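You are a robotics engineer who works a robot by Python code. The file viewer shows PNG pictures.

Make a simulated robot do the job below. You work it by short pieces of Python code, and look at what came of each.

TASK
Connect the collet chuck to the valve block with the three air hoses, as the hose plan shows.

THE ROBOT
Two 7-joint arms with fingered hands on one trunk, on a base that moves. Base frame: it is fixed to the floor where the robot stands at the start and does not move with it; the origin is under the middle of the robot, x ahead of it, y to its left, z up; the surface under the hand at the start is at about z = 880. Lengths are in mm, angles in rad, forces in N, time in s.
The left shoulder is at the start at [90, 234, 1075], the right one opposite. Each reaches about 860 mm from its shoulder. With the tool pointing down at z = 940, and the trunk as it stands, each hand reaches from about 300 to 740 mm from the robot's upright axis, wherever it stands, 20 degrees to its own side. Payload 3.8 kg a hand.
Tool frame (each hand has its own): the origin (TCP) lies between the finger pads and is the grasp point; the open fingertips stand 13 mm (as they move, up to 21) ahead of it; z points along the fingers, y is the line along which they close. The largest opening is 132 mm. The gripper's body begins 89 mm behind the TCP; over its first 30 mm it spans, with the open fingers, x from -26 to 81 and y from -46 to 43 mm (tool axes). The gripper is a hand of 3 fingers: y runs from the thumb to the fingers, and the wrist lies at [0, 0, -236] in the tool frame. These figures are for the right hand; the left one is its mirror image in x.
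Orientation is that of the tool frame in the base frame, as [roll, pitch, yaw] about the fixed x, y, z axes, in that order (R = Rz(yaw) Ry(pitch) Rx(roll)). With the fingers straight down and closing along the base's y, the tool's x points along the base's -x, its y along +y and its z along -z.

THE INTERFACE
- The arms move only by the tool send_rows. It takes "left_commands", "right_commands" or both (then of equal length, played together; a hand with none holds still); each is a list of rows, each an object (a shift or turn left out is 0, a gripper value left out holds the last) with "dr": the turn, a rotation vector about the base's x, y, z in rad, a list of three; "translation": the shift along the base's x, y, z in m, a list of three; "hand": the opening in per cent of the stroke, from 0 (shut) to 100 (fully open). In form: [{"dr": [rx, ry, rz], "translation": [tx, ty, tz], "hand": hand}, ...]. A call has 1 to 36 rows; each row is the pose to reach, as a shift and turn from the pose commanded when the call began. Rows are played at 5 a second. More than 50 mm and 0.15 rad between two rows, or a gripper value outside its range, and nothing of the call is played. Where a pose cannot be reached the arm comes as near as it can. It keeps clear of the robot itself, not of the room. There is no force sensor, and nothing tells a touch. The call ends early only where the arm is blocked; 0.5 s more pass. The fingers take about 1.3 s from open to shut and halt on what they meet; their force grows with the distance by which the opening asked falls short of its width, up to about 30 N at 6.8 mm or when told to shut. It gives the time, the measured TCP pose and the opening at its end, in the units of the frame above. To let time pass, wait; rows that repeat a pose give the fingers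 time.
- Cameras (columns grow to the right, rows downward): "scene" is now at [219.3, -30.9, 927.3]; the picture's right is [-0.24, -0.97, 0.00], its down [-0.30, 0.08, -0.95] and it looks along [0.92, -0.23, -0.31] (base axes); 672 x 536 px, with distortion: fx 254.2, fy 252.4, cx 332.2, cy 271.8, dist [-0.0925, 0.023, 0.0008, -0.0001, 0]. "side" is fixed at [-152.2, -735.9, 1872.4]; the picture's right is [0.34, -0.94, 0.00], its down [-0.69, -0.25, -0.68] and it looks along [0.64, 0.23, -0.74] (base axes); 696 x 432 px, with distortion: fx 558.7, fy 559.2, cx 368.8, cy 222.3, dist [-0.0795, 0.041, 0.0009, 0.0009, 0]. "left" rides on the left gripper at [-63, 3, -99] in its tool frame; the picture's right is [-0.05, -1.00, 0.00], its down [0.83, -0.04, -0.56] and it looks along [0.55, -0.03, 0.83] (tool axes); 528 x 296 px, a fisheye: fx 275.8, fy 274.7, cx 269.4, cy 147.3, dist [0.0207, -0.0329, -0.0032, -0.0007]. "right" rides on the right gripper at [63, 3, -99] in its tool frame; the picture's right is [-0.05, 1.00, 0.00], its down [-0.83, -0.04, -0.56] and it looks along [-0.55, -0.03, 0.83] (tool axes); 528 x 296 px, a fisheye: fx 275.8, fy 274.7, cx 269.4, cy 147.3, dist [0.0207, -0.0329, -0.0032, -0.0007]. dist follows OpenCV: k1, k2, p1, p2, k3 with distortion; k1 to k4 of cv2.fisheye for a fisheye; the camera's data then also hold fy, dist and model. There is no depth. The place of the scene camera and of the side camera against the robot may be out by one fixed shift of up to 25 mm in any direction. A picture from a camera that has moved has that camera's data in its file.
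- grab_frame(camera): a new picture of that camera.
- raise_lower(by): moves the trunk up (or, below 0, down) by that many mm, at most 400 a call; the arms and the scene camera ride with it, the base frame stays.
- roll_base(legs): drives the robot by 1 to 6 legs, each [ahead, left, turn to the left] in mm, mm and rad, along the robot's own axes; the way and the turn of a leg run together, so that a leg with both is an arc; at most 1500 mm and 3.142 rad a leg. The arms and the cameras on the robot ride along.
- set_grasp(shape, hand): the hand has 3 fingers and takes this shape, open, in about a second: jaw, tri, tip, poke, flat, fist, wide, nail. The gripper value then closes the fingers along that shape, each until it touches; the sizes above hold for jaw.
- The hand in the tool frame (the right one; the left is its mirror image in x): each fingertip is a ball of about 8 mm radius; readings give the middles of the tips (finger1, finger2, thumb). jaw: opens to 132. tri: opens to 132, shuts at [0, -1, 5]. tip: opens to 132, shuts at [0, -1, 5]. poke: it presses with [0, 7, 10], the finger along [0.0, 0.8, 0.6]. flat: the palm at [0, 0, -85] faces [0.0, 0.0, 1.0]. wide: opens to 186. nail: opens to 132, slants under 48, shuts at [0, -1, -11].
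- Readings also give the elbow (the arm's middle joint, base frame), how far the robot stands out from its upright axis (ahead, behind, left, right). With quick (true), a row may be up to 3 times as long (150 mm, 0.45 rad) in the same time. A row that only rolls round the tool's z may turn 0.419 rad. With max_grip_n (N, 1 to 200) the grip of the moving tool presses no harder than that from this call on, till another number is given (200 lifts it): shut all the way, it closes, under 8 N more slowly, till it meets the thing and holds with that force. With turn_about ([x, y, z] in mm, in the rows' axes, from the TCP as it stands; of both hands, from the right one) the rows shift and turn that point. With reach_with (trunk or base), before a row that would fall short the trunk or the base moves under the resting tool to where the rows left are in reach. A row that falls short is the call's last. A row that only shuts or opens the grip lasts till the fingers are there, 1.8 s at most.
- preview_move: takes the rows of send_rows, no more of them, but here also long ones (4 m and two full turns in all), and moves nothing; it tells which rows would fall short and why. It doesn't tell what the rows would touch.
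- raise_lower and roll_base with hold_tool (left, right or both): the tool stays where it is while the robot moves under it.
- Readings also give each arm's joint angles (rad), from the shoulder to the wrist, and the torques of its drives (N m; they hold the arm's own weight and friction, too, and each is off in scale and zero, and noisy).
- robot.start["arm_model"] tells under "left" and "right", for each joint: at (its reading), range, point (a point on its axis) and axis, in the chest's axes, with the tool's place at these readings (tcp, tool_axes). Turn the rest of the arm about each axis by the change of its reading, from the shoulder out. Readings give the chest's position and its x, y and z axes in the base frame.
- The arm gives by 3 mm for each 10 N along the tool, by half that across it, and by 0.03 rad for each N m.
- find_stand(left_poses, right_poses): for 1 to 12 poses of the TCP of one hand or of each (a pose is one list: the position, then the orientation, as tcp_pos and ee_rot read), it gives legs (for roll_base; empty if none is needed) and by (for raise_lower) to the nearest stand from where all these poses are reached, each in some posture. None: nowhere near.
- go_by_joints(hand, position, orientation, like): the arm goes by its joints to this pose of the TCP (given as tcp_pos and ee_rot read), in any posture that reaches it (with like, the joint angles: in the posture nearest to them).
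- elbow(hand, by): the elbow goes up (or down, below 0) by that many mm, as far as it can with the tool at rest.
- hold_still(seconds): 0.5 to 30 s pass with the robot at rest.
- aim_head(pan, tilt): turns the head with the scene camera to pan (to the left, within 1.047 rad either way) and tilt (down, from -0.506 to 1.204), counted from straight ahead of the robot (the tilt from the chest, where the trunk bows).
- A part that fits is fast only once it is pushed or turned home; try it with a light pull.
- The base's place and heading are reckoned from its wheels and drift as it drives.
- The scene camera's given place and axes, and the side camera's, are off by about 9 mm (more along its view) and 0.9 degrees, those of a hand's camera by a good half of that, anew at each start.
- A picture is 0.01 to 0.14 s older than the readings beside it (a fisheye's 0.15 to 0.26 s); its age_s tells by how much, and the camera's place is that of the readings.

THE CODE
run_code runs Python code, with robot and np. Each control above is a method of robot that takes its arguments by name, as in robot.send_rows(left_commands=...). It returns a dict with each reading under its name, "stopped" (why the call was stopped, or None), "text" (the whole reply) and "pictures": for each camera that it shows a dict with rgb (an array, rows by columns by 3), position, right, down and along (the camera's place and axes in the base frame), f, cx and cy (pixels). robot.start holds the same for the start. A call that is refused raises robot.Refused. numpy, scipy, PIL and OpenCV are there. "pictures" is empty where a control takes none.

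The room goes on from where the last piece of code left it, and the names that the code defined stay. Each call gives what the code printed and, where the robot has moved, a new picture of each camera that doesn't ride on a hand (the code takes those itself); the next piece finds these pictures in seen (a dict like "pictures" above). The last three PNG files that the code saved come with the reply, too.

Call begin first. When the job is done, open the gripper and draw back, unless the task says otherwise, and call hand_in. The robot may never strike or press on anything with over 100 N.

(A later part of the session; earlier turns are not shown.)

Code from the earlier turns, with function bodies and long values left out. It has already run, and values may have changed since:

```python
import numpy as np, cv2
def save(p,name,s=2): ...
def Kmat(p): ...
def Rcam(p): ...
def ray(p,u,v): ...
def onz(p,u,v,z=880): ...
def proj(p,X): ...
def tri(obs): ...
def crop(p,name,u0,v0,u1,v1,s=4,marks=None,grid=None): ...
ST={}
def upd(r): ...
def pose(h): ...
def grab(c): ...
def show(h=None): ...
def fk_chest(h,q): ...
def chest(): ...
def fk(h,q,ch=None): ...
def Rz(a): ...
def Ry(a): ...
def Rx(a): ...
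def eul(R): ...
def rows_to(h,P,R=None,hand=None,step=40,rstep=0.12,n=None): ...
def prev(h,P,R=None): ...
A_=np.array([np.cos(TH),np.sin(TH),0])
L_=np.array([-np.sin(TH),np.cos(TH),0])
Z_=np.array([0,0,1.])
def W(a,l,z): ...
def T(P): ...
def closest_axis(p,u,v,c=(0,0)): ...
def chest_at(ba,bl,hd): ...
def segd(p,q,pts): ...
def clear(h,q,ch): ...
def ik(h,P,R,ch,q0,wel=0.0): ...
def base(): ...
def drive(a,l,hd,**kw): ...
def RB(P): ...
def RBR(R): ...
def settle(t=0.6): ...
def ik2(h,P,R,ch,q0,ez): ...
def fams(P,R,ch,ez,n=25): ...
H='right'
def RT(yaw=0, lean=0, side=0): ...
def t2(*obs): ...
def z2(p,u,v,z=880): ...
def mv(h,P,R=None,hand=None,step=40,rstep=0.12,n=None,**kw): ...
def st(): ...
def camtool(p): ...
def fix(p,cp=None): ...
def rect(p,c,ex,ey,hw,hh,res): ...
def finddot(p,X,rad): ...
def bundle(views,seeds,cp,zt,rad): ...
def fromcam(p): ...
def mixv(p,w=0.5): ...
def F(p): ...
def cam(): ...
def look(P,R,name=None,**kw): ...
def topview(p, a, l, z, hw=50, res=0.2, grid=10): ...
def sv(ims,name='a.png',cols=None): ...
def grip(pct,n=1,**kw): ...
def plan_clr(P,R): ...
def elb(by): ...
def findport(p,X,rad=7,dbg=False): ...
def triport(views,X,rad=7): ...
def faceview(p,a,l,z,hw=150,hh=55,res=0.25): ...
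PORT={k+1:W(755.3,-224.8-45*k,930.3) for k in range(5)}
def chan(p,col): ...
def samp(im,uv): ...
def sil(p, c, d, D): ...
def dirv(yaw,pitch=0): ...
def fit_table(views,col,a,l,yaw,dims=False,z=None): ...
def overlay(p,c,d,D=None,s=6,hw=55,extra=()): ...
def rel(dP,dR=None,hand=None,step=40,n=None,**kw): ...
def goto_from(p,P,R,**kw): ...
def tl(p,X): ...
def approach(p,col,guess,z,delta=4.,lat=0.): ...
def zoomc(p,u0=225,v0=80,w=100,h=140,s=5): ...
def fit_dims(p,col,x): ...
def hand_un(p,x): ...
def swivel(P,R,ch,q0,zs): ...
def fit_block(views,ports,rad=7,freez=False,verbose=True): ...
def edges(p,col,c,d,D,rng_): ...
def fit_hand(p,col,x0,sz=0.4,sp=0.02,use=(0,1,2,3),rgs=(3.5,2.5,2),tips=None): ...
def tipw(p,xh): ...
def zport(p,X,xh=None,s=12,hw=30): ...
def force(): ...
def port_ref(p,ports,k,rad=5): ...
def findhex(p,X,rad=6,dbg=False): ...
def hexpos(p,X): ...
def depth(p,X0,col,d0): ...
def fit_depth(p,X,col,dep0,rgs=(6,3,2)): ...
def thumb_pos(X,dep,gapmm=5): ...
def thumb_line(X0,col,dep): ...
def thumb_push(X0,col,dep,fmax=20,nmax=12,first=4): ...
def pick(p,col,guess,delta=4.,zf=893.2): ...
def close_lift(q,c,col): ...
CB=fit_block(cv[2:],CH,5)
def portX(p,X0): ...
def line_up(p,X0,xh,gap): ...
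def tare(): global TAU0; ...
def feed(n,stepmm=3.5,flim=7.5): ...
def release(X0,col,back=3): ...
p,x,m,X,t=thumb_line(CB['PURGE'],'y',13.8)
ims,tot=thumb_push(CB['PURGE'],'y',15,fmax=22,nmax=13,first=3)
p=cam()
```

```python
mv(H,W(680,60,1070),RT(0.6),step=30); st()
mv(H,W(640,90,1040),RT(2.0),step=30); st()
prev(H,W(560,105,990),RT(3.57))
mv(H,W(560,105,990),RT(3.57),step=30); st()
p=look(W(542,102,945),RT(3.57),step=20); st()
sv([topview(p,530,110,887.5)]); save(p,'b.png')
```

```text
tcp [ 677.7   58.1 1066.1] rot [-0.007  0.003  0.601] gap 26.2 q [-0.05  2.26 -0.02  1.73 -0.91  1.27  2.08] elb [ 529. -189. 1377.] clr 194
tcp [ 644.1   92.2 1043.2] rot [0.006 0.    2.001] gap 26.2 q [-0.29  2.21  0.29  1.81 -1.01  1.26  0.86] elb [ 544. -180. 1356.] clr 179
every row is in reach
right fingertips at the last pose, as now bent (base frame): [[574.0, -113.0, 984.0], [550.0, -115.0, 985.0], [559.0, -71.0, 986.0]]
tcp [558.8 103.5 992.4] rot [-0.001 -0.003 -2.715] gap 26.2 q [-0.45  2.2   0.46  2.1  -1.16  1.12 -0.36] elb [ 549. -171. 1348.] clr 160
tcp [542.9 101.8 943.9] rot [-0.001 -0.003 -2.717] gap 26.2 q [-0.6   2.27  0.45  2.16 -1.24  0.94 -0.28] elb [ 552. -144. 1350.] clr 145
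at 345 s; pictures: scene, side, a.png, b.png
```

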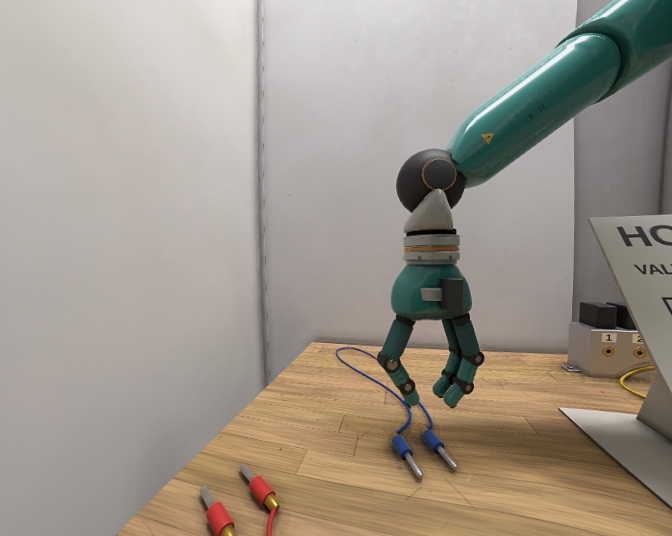

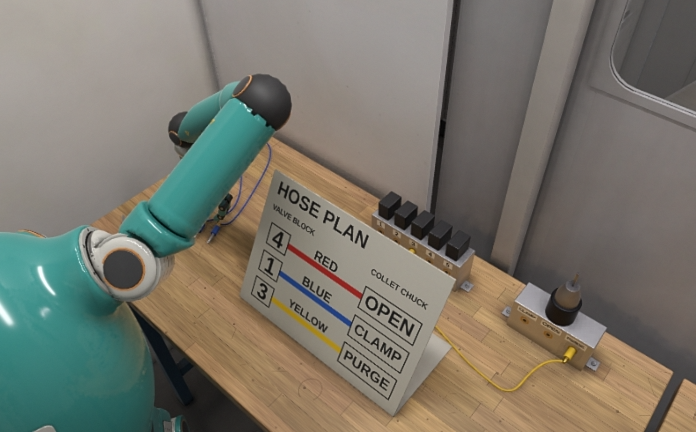

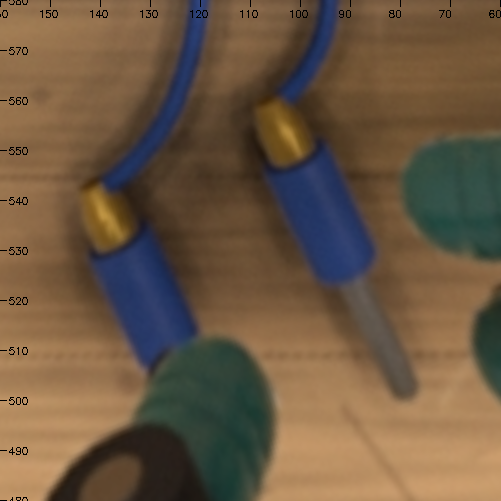

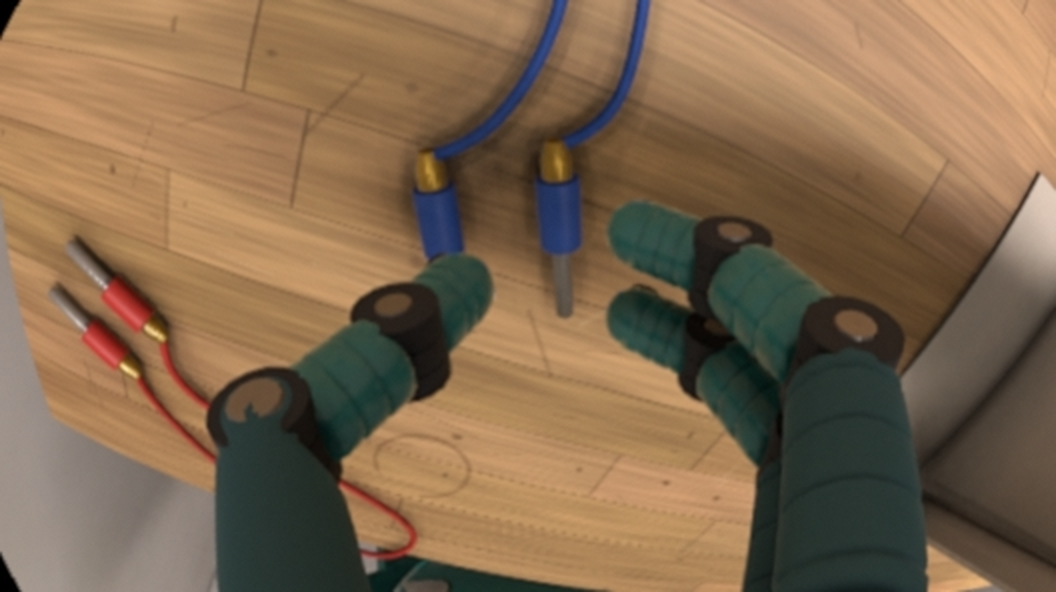

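```python
q,x,c,d=pick(p,'b',(537,96,3.58),zf=893.5)
sv([overlay(q,c,d)],'b.png')
tt=tl(q,c)
if abs(tt[1])<2 and -6.5<tt[0]<-1.5 and tt[2]<8.5: xh,g3=close_lift(q,c,'b')
```

```text
fit [538.741  96.439   3.591] rms 0.28 n [[18, 12, 7, 3]]
fit [539.083  95.996   3.588] rms 0.57 n [[18, 14, 7, 3]]
plug in tool [-1.8  1.2 22.7] dir [-1.    -0.008 -0.004] tcp z 910.2
tcp [540.8  97.5 909.5] rot [ 0.004  0.003 -2.687] gap 26.2 q [-0.7   2.33  0.44  2.17 -1.32  0.81 -0.25] elb [ 554. -122. 1345.] clr 135
fit [539.083  95.996   3.588] rms 0.57 n [[18, 14, 7, 3]]
fit [538.526  96.591   3.578] rms 0.59 n [[18, 14, 7, 3]]
plug in tool [-4.4  0.1  9.5] dir [-1.    -0.007 -0.003] tcp z 897.1
tcp [542.4  97.8 896.8] rot [ 0.003  0.001 -2.698] gap 26.2 q [-0.75  2.36  0.44  2.15 -1.33  0.77 -0.24] elb [ 557. -114. 1342.] clr 131
fit [538.526  96.591   3.578] rms 0.59 n [[18, 14, 7, 3]]
fit [538.141  97.156   3.585] rms 0.52 n [[18, 14, 7, 3]]
plug in tool [-5.4  0.3  8.3] dir [-1.     0.006  0.004] tcp z 895.8
tcp [542.6  99.4 894.9] rot [-0.009 -0.004 -2.704] gap 27.8 q [-0.76  2.35  0.44  2.14 -1.32  0.75 -0.24] elb [ 559. -117. 1342.] clr 128
[-0.   0.2  0.2] [7.67, 3.04, 4.17, -1.58, 0.03, -0.09, 0.03]
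9.3 [[12.6, 9.3, 5.0], [-12.0, 10.7, 5.2], [-0.1, -14.3, 3.2]]
tcp [541.8 100.  925.3] rot [-0.009 -0.004 -2.704] gap 9.3 q [-0.65  2.29  0.44  2.16 -1.27  0.87 -0.28] elb [ 556. -139. 1344.] clr 136
hand fit [-5.263 -0.649  8.373 -0.009  0.009] tip [-46.26  -1.04   7.99] rms 0.36 [ 3 12  6  3]
hand fit [-5.133 -1.164  8.594  0.015  0.007] tip [-46.13  -0.55   8.32] rms 0.5 [ 4 14  6  3]
at 355 s; pictures: scene, side, b.png, a.png
```

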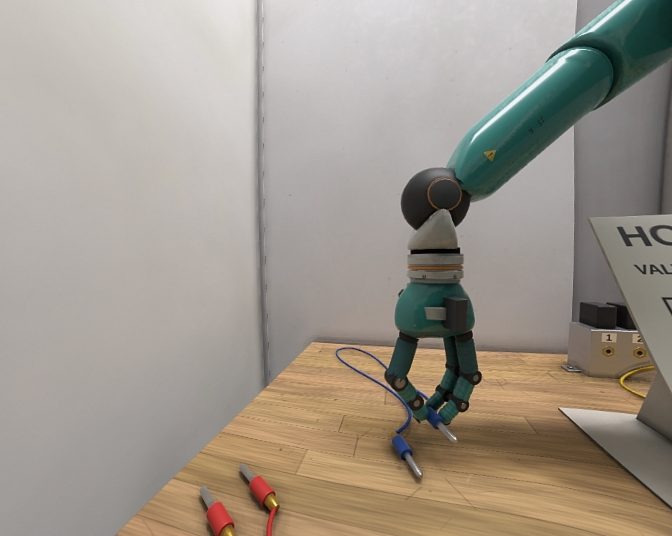

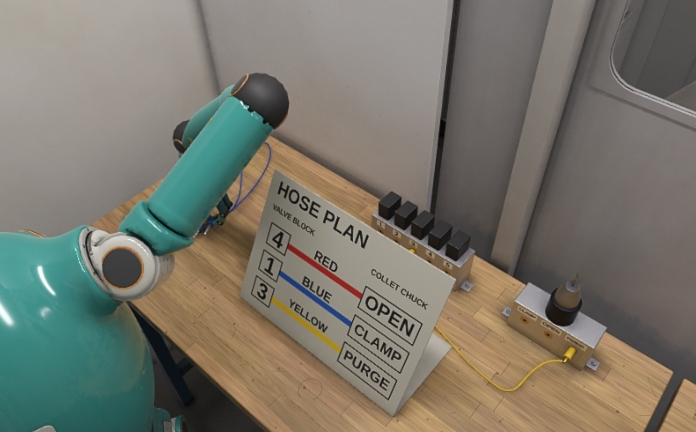

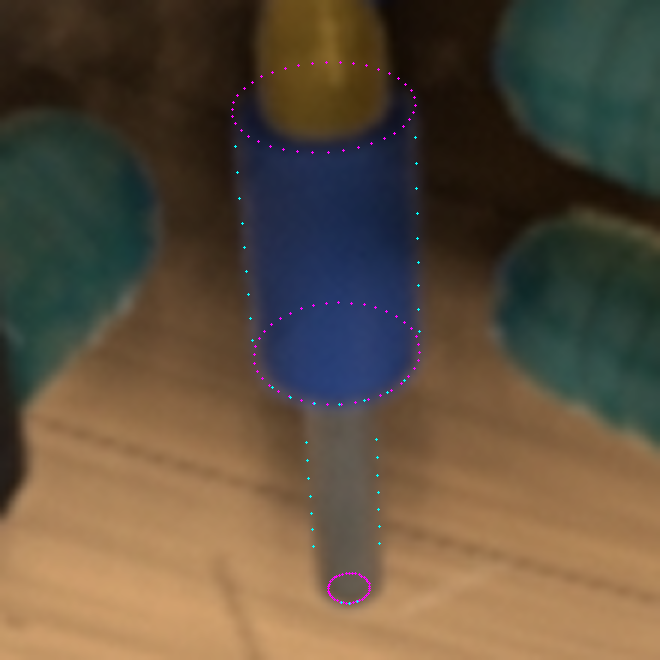

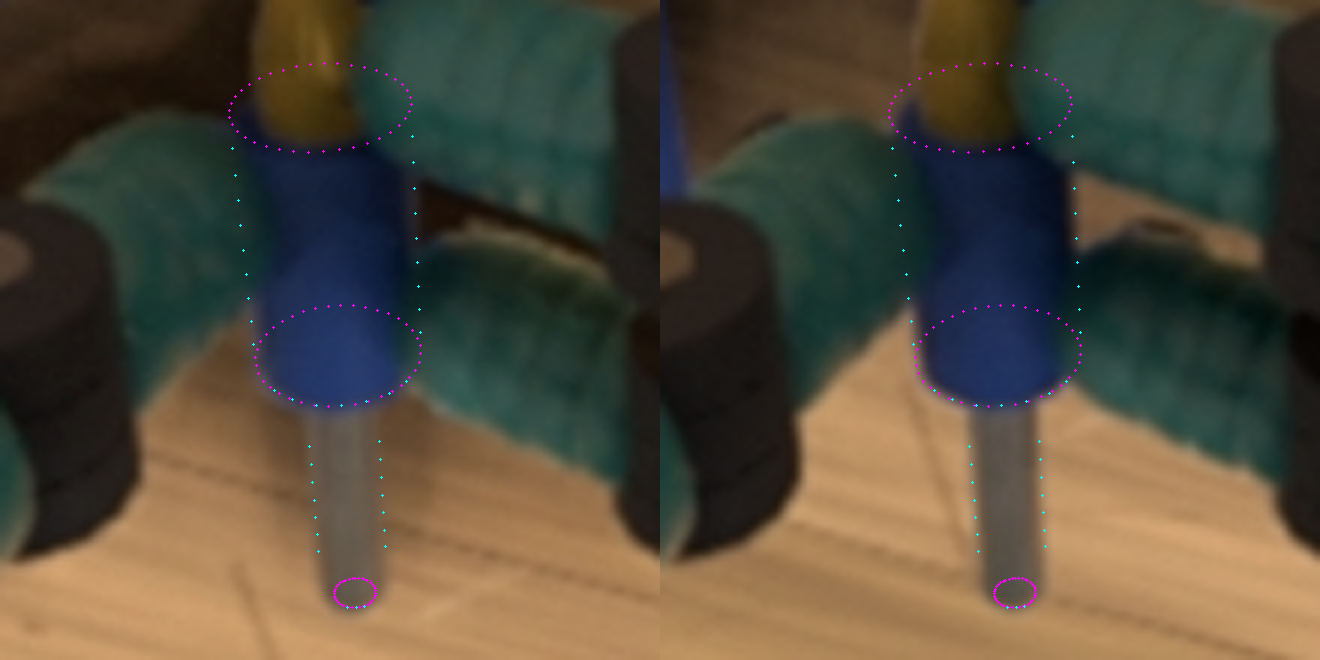

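```python
xh=fit_hand(g3,'b',[-4.3,-1.1,7.4,0.015,0],sz=0.1,sp=0.01)
mv(H,W(570,95,1010),RT(3.57),step=20)
mv(H,W(640,70,1040),RT(2.0),step=20,rstep=0.1); st()
mv(H,W(690,30,1060),RT(0.8),step=20,rstep=0.1); elb(80); st()
mv(H,W(708,-45,1070),RT(0),step=20,rstep=0.1); elb(80); st()
p=cam(); save(p,'b.png'); x=fit_hand(p,'b',xh,use=(0,2)); sv([overlay(p,*hand_un(p,xh))])
```

```text
hand fit [-4.168 -1.171  7.418  0.016  0.   ] tip [-45.16  -0.52   7.41] rms 0.56 [ 4 14  6  3]
tcp [ 641.1   67.6 1039.9] rot [0.006 0.006 1.999] gap 9.1 q [-0.18  2.04  0.29  1.87 -1.14  1.39  0.93] elb [ 554. -211. 1322.] clr 155
tcp [ 688.6   31.5 1059.4] rot [-0.001  0.005  0.795] gap 9.0 q [-0.7   1.91  0.87  1.7  -1.24  1.56  1.98] elb [ 555. -237. 1290.] clr 149
tcp [ 708.1  -43.6 1069.7] rot [ 0.001 -0.006  0.006] gap 9.0 q [-1.03  1.74  1.24  1.68 -1.32  1.65  2.62] elb [ 535. -288. 1273.] clr 142
hand fit [-4.131 -1.504  7.44   0.103 -0.001] tip [-44.91   2.72   7.47] rms 0.22 [3 0 5 0]
at 368 s; pictures: scene, side, b.png, a.png
```

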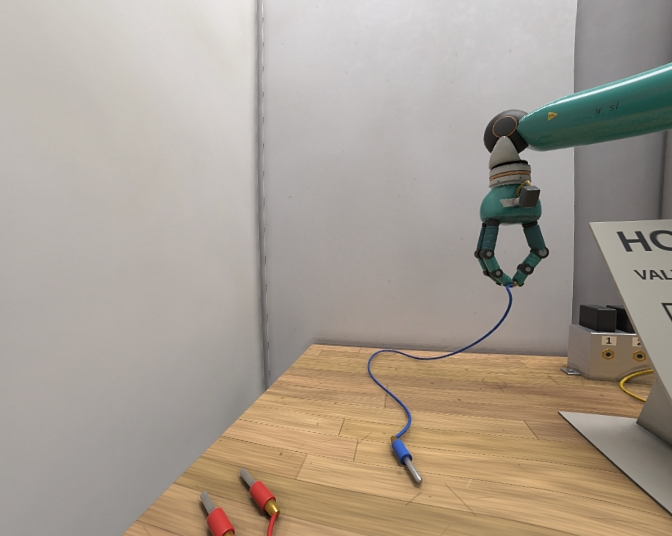

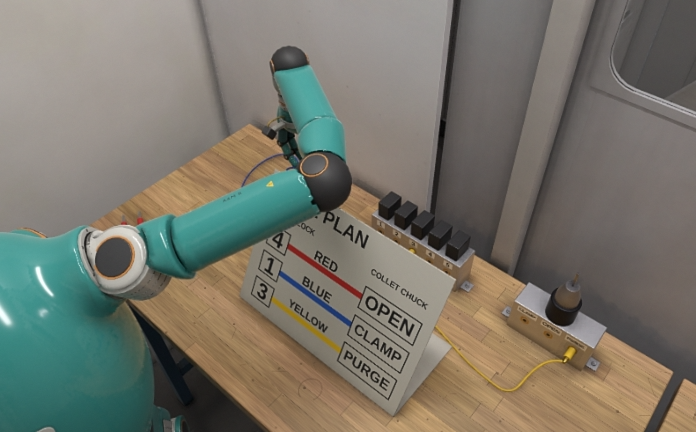

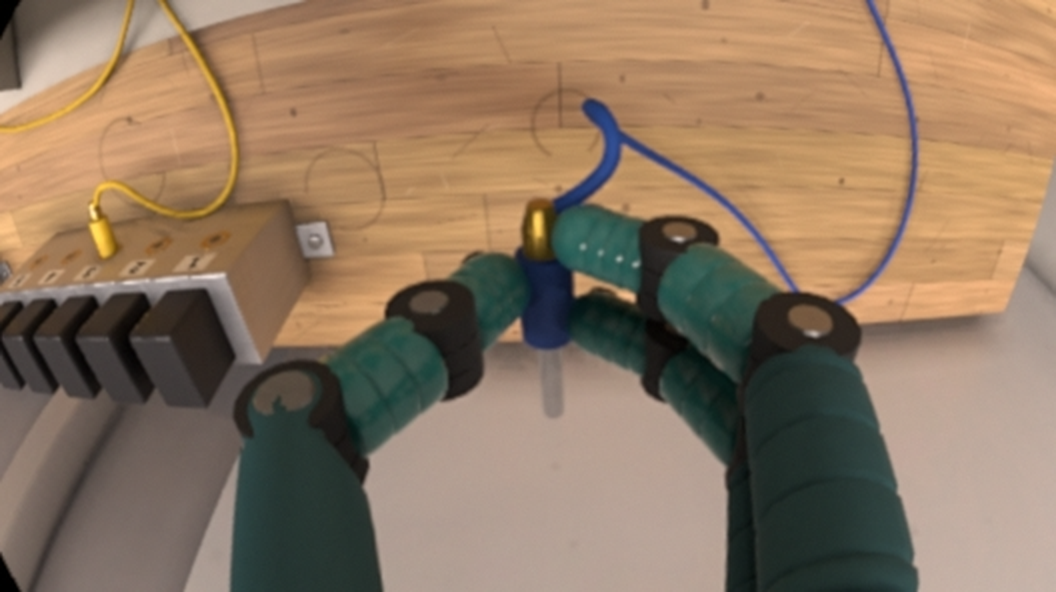

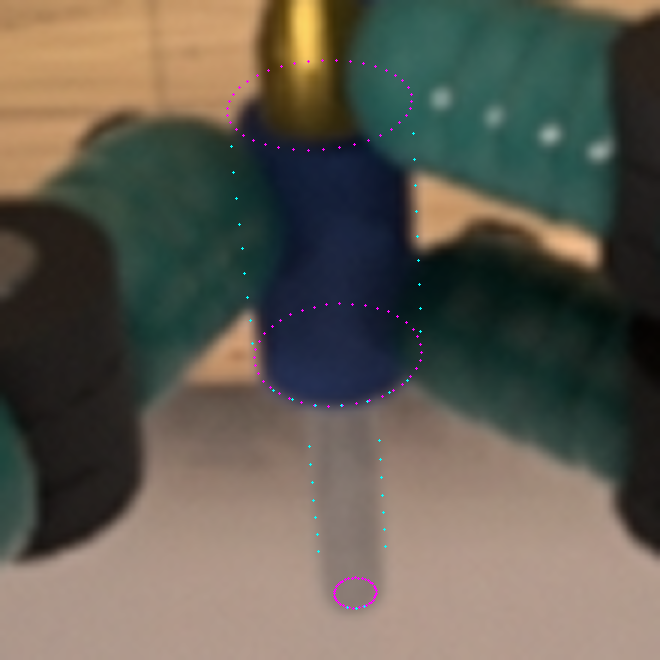

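```python
mv(H,W(715,30,1080),RT(0),step=25); st()
mv(H,W(715,100,1080),RT(0),step=25); st(); elb(150); st()
mv(H,W(712,30,1075),RT(0),step=25); elb(80); st()
mv(H,W(708,-45,1070),RT(0),step=25); elb(80); st()
```

```text
tcp [ 714.8   29.3 1080.5] rot [-0.003  0.001 -0.002] gap 8.8 q [-1.01  1.97  1.18  1.53 -1.23  1.6   2.68] elb [ 558. -221. 1300.] clr 162
tcp [ 714.3   99.6 1079.5] rot [ 0.003  0.    -0.001] gap 8.9 q [-0.88  2.2   0.94  1.4  -1.09  1.48  2.69] elb [ 563. -156. 1327.] clr 182
tcp [ 715.    99.3 1079.6] rot [ 0.003  0.    -0.001] gap 8.9 q [-0.43  2.55  0.04  1.43 -0.53  1.18  2.39] elb [ 509. -100. 1408.] clr 233
tcp [ 711.    29.3 1076.2] rot [-0.002 -0.002 -0.002] gap 8.6 q [-0.15  2.51 -0.28  1.61 -0.56  1.11  2.31] elb [ 494. -145. 1423.] clr 213
tcp [ 706.8  -46.  1068.8] rot [-0.001  0.003  0.001] gap 7.1 q [ 0.04  2.55 -0.62  1.72 -0.49  1.03  2.11] elb [ 467. -171. 1438.] clr 194
at 376 s; pictures: scene, side
```

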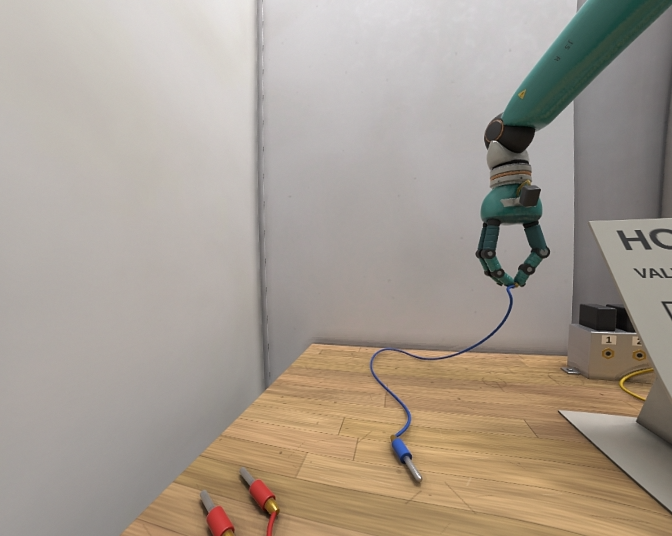

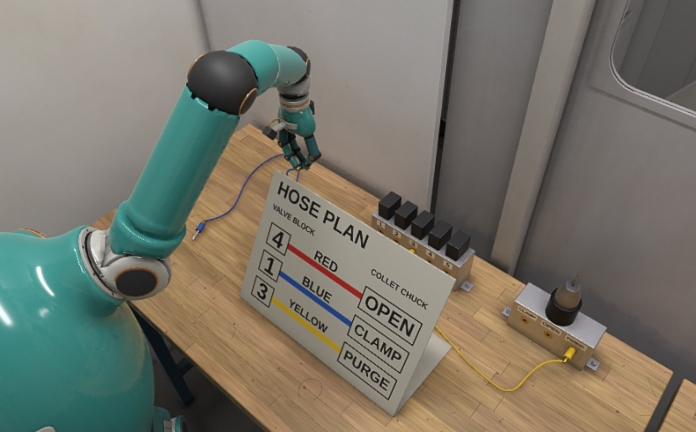

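```python
p0=cam(); print(ST['right_fingertips'])
drive(77,-155,1.0); settle(); st()
vs=[look(W(707,-226,1050),RT(0),step=25)]; st()
PB=fit_block(vs,{k:PORT[k] for k in(1,2,4,5)}); off=PB[1]-PORT[1]; print(T(PB[1]))
sv([overlay(g,*hand_un(g,xh)) for g in(p0,vs[0])]); save(vs[0],'b.png')
```

```text
[[11.5, 8.9, 5.6], [-12.0, 10.7, 5.2], [0.0, -13.5, 3.6]]
base [  76.431 -148.624    1.007]
tcp [ 708.3 -210.7 1068.9] rot [-0.001  0.001  0.003] gap 7.1 q [ 0.04  2.55 -0.62  1.72 -0.49  1.03  2.11] elb [ 470. -336. 1435.] clr 193
tcp [ 707.7 -225.1 1049.8] rot [-0.001  0.001  0.003] gap 7.1 q [ 0.1   2.51 -0.68  1.76 -0.56  1.    2.13] elb [ 479. -349. 1428.] clr 176
block shift [ 2.863 -4.743 -0.004  0.001] obs [(0, 2), (0, 4), (0, 5)] res [ 0.1  0.1 -0.1  0.   0.  -0.1]
[ 758.092 -229.543  930.296]
at 380 s; pictures: scene, side, a.png, b.png
```

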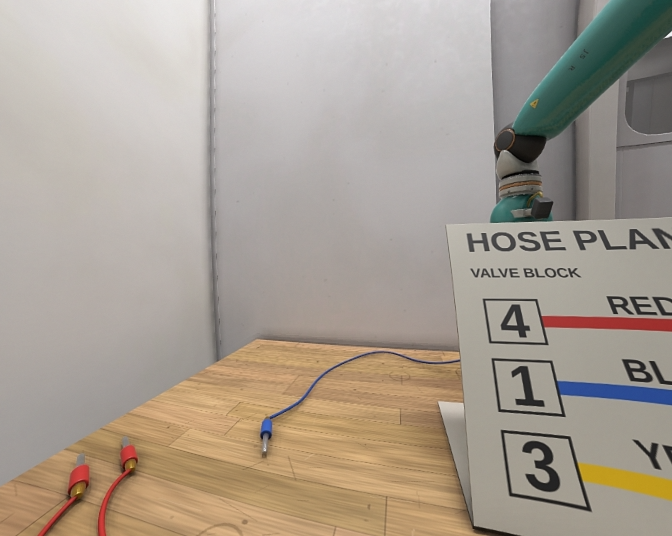

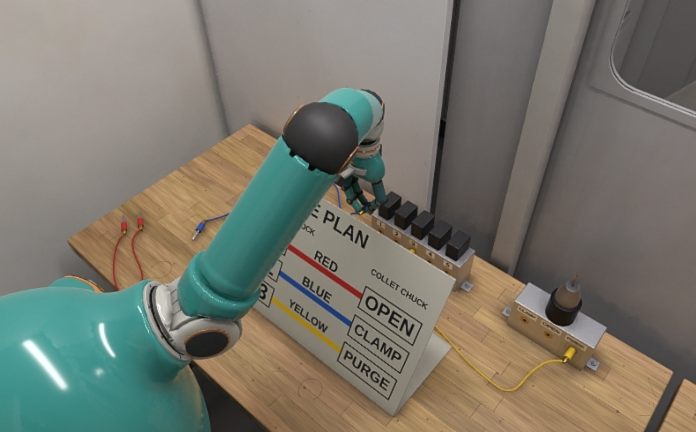

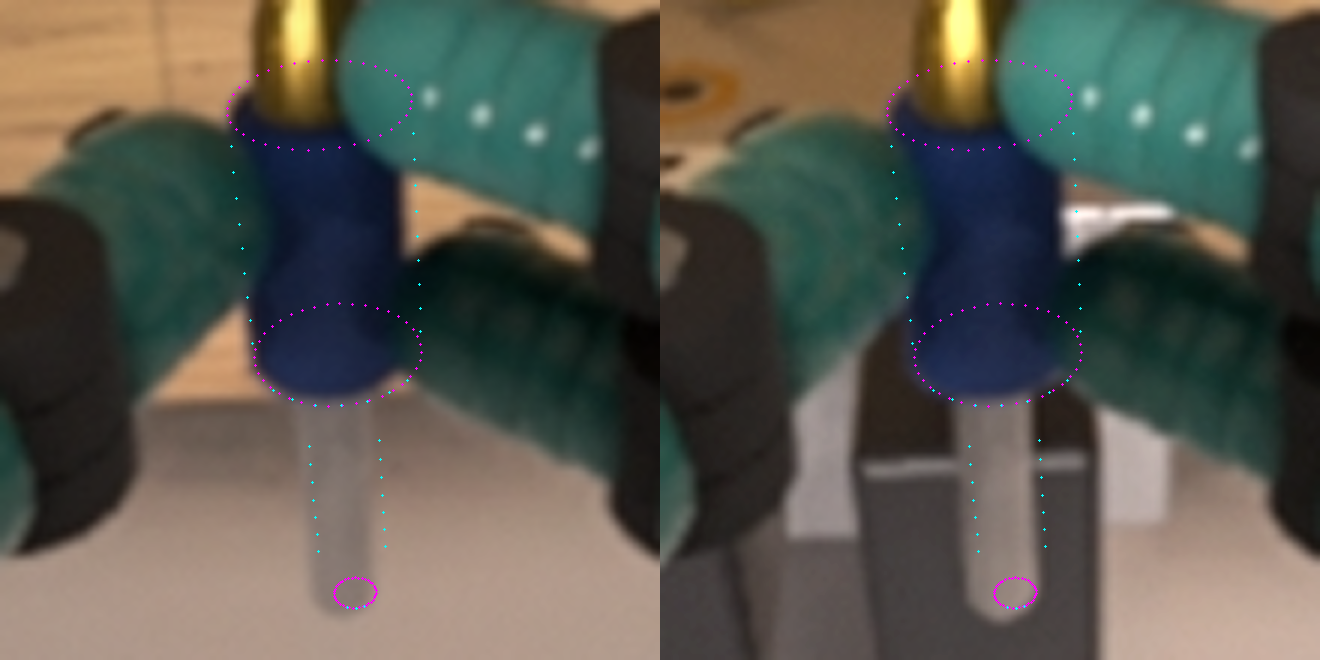

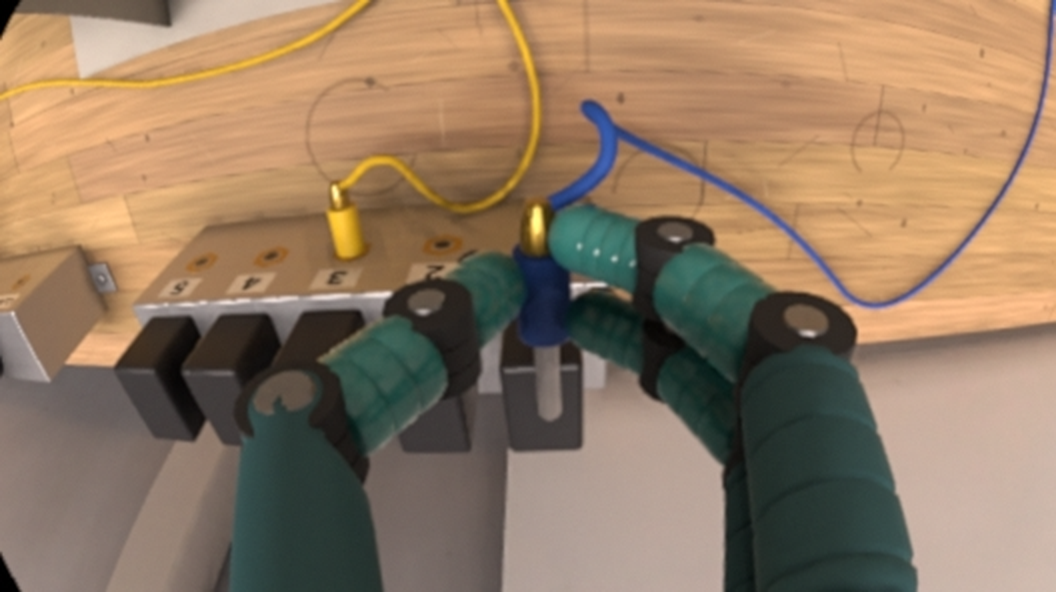

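```python
for sz in(0.3,1.5):
    x0=[-4.2,-2.0,8.0,0.0,0.04]
    xa=fit_hand(vs[0],'b',x0,sz=sz,sp=0.15,rgs=(4,3,2,2))
    xb=fit_hand(p0,'b',x0,sz=sz,sp=0.15,rgs=(4,3,2,2))
    xc=fit_hand(g3,'b',[-4.2,-1.1,7.4,0.015,0],sz=sz,sp=0.15,rgs=(4,3,2,2))
xa=fit_hand(vs[0],'b',x0,sz=0.4,sp=0.15,rgs=(4,3,2,2))
sv([overlay(vs[0],*hand_un(vs[0],xa),hw=68),overlay(g3,*hand_un(g3,xc),hw=68)])
```

```text
hand fit [-3.9   -2.316  7.987  0.022  0.065] tip [-44.8   -1.42   5.34] rms 0.44 [ 4 13  6  3]
hand fit [-3.545 -2.17   8.078  0.018  0.057] tip [-44.47  -1.41   5.75] rms 0.55 [ 4 12  6  3]
hand fit [-4.301 -1.17   7.584  0.016  0.001] tip [-45.3   -0.52   7.53] rms 0.55 [ 4 14  6  3]
hand fit [-3.699 -2.319  7.744  0.022  0.063] tip [-44.61  -1.41   5.16] rms 0.43 [ 4 13  6  3]
hand fit [-8.261 -1.995 13.921  0.008  0.098] tip [-49.06  -1.68   9.93] rms 0.58 [ 5 12  6  3]
hand fit [-10.472  -1.199  15.161   0.012   0.048] tip [-51.42  -0.69  13.2 ] rms 0.53 [ 4 14  6  3]
hand fit [-3.891 -2.316  7.977  0.022  0.065] tip [-44.8   -1.42   5.33] rms 0.44 [ 4 13  6  3]
at 380 s; pictures: a.png
```

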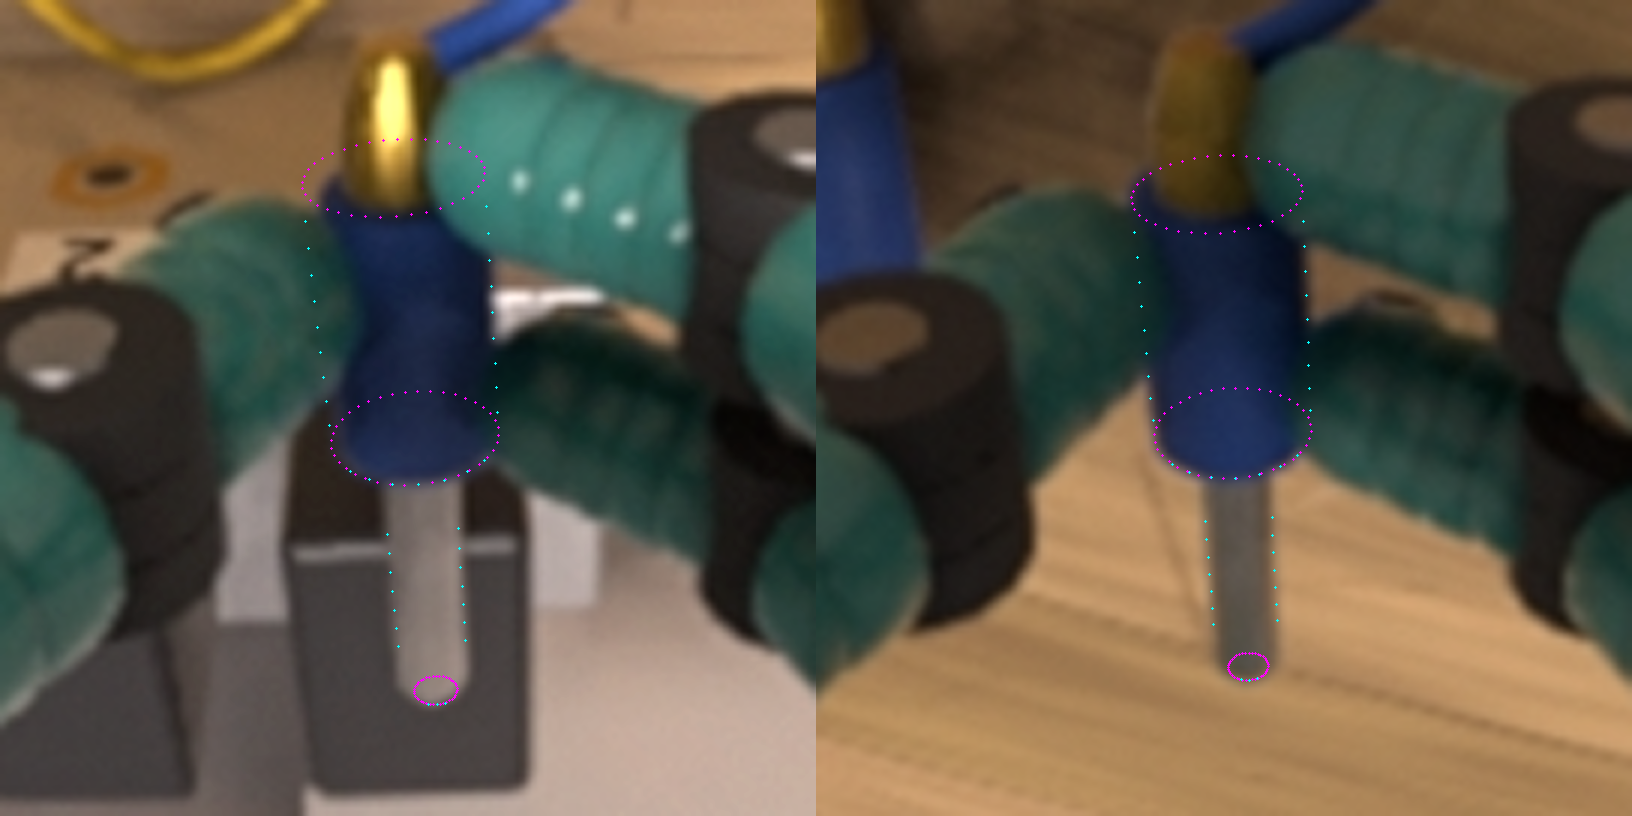

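```python
xh=np.array([-3.95,-2.3,8.05,0.022,0.062])
PB={k:PORT[k]+off for k in PORT}
mv(H,W(705,-228,995),RT(-0.02,-0.05),step=20); st()
p=look(W(702,-228,938),RT(-0.02,-0.05),step=20); st(); tare()
x=fit_hand(p,'b',xh,sp=0.05)
X=portX(p,PB[1]); t,d=tipw(p,xh); print(T(X),T(X-t),T(d))
sv([overlay(p,*hand_un(p,xh),hw=68,extra=[X])]); save(p,'b.png')
```

```text
tcp [ 704.3 -226.8  996.7] rot [-0.001  0.051 -0.03 ] gap 7.1 q [ 0.1   2.34 -0.67  1.77 -0.72  0.98  2.26] elb [ 508. -373. 1391.] clr 139
tcp [ 704.4 -228.7  938.9] rot [ 0.003  0.049 -0.019] gap 7.1 q [-0.02  2.23 -0.6   1.78 -0.83  0.87  2.33] elb [ 533. -375. 1359.] clr 100
hand fit [-3.498 -2.129  8.249  0.02   0.141] tip [-44.08  -1.32   2.5 ] rms 0.64 [ 3 14  6  2]
[ 757.889 -228.435  930.065] [ 8.91   2.268 -0.541] [1.    0.003 0.013]
at 383 s; pictures: scene, side, a.png, b.png
```

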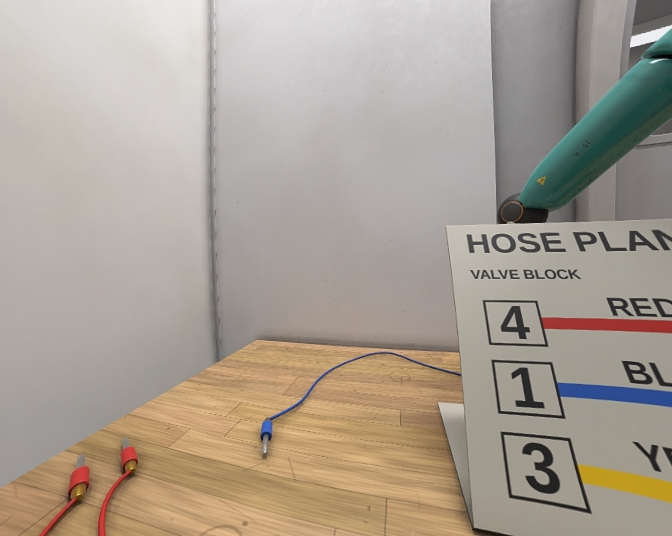

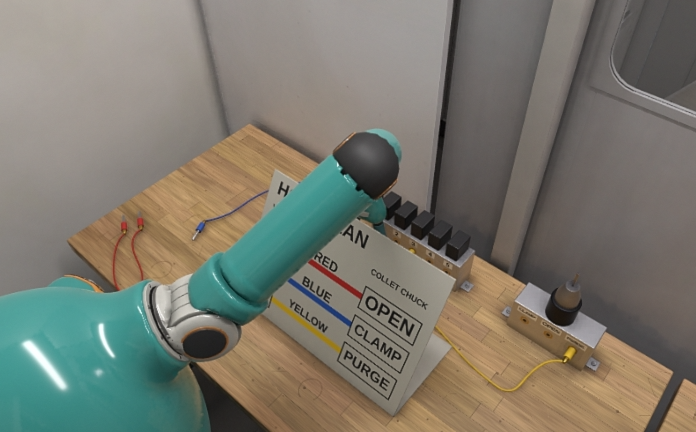

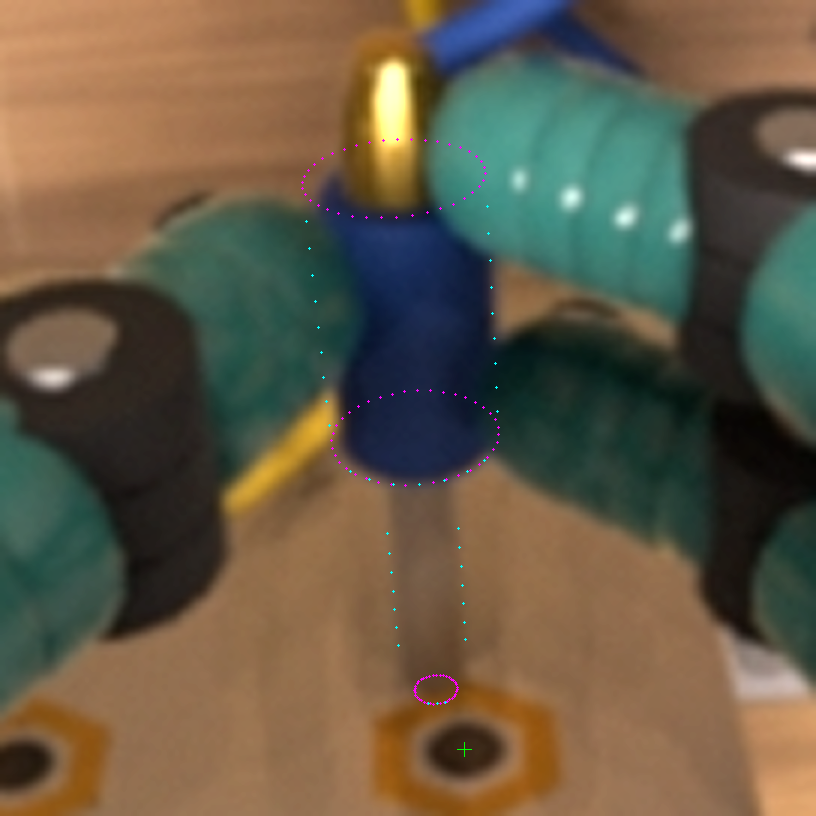

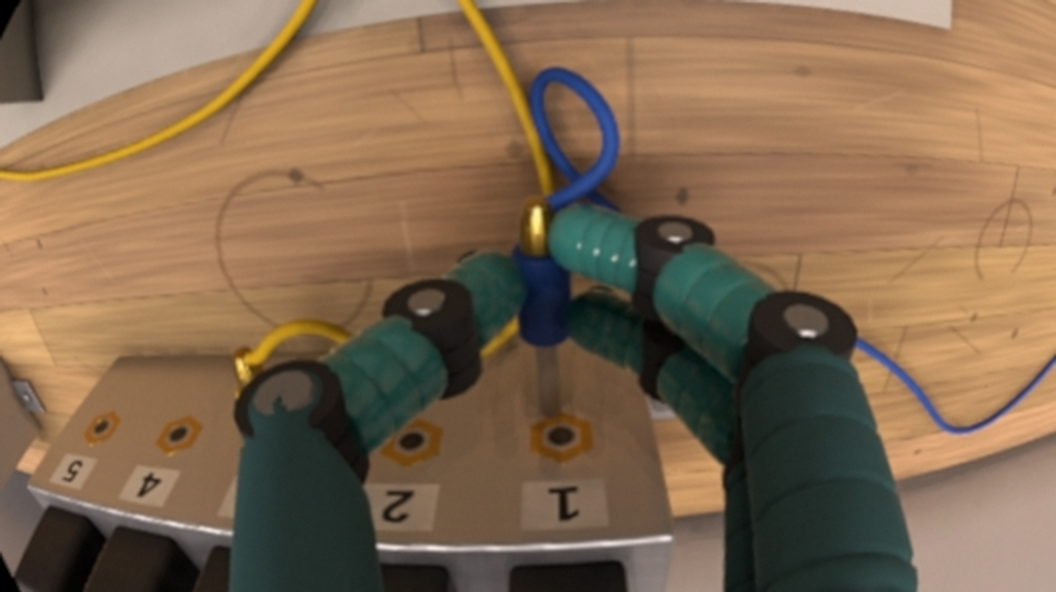

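```python
rel(X-t-4*A_,step=2); settle(0.7); pp=cam(); X=portX(pp,PB[1]); t,d=tipw(pp,xh); print(T(X-t),force())
sv([zport(pp,X,xh,s=11),overlay(pp,*hand_un(pp,xh),s=6)])
```

```text
[5.33  0.043 0.282] [ 0.1 -0.  -0. ]
at 385 s; pictures: scene, side, a.png
```

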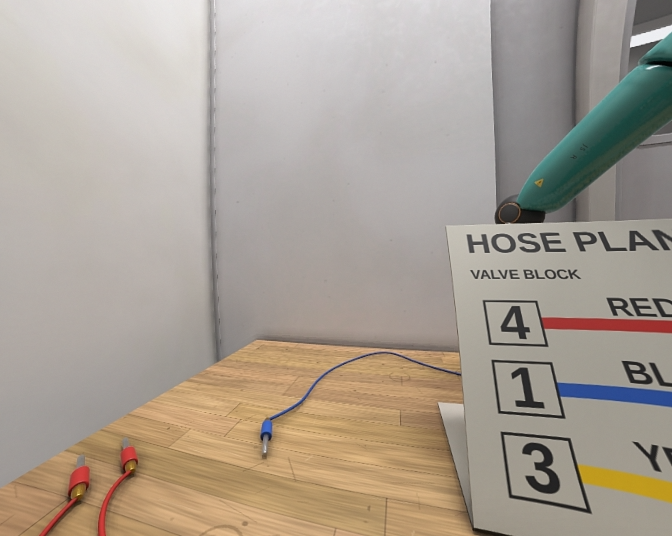

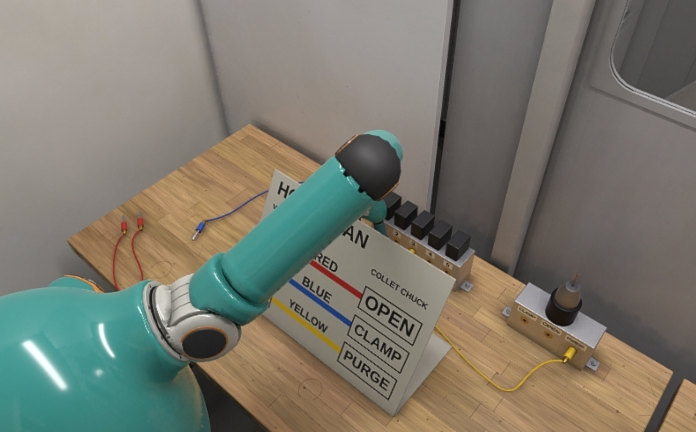

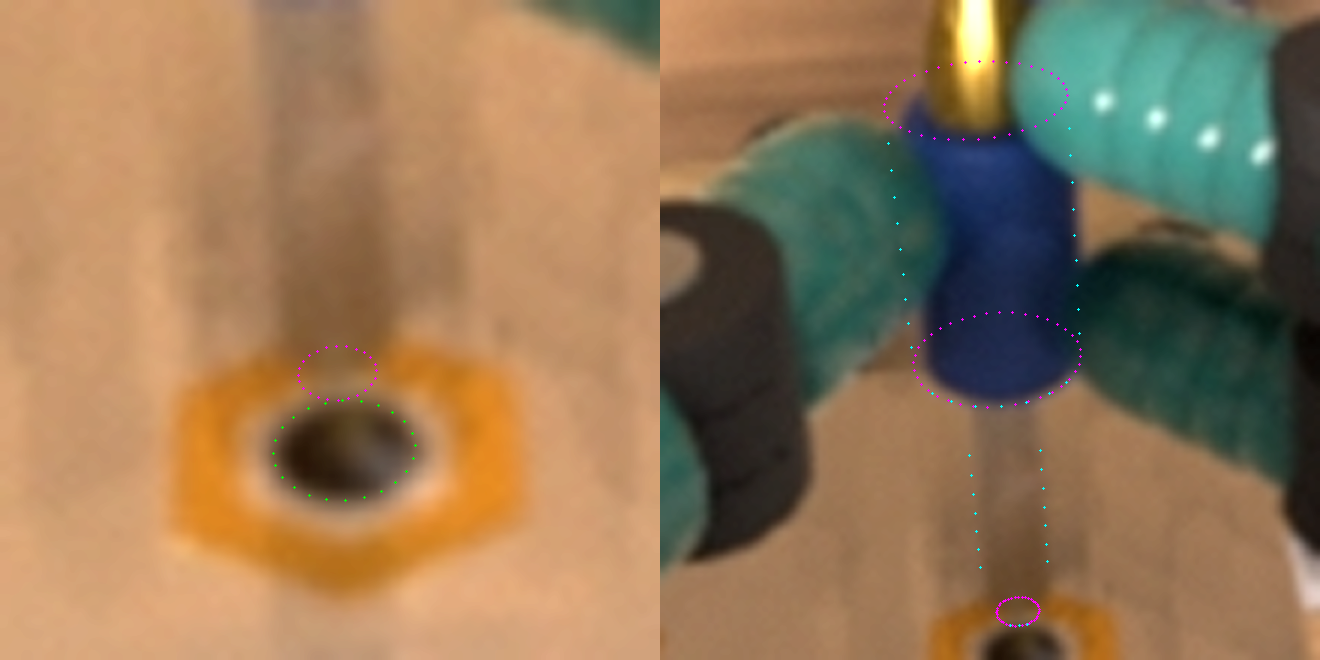

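```python
ims,pp=feed(3,flim=3.5); sv(ims)
```

```text
[ 710.9 -225.1  936.8] F [ 0.  -0.1 -0.3] 6.4
[ 712.8 -224.7  936.1] F [ 5.  -0.6 -0.2] 5.5
at 387 s; pictures: scene, side, a.png
```

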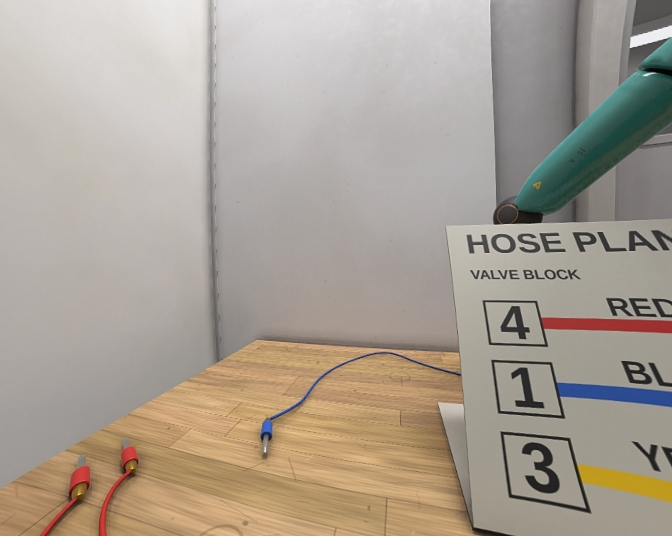

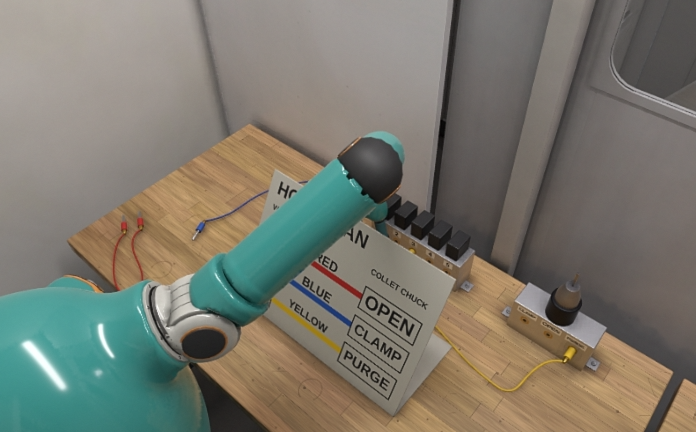

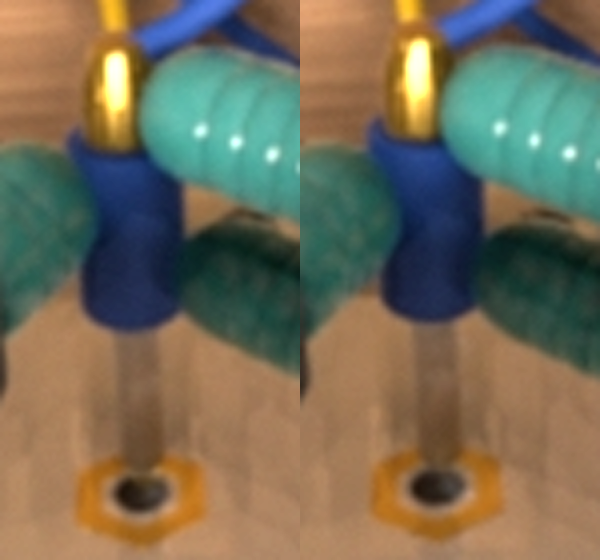

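```python
pc=pp; Xc=portX(pc,PB[1])
rel(-6*A_,step=2); settle(0.6); pb=cam(); print(force(),ST['right_finger_gap'],ST['right_fingertips']); st()
def gridzoom(p,u0,v0,w,h,s=14):
    im=cv2.resize(p['rgb'][v0:v0+h,u0:u0+w],None,fx=s,fy=s,interpolation=cv2.INTER_CUBIC).astype(float)
    lo,hi=np.percentile(im,1),np.percentile(im,99.5); im=np.clip((im-lo)/(hi-lo)*255,0,255).astype(np.uint8).copy()
    for u in range((u0//5+1)*5,u0+w,5):
        x=int((u-u0+.5)*s); cv2.line(im,(x,0),(x,8),(0,255,0),1); cv2.putText(im,str(u),(x-12,20),0,.4,(0,255,0),1)
    for v in range((v0//5+1)*5,v0+h,5):
        y=int((v-v0+.5)*s); cv2.line(im,(0,y),(8,y),(0,255,0),1); cv2.putText(im,str(v),(10,y+4),0,.4,(0,255,0),1)
    return im
sv([gridzoom(g,255,165,40,65,12) for g in(vs[0],pc,pb)])
print(proj(pc,Xc),proj(pc,tipw(pc,xh)[0]),T(Xc),T(tipw(pc,xh)[0]))
```

```text
[-0.1 -0.1 -0.1] 5.8 [[12.8, 5.2, 4.5], [-11.7, 7.6, 4.2], [-0.1, -10.8, 2.0]]
tcp [ 708.9 -225.9  936.2] rot [ 0.002  0.048 -0.018] gap 5.8 q [-0.04  2.2  -0.56  1.76 -0.85  0.89  2.34] elb [ 534. -377. 1352.] clr 102
[[273.713 210.724]] [[275.185 207.417]] [ 758.005 -227.778  930.13 ] [ 757.269 -226.882  928.258]
at 389 s; pictures: scene, side, a.png
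```

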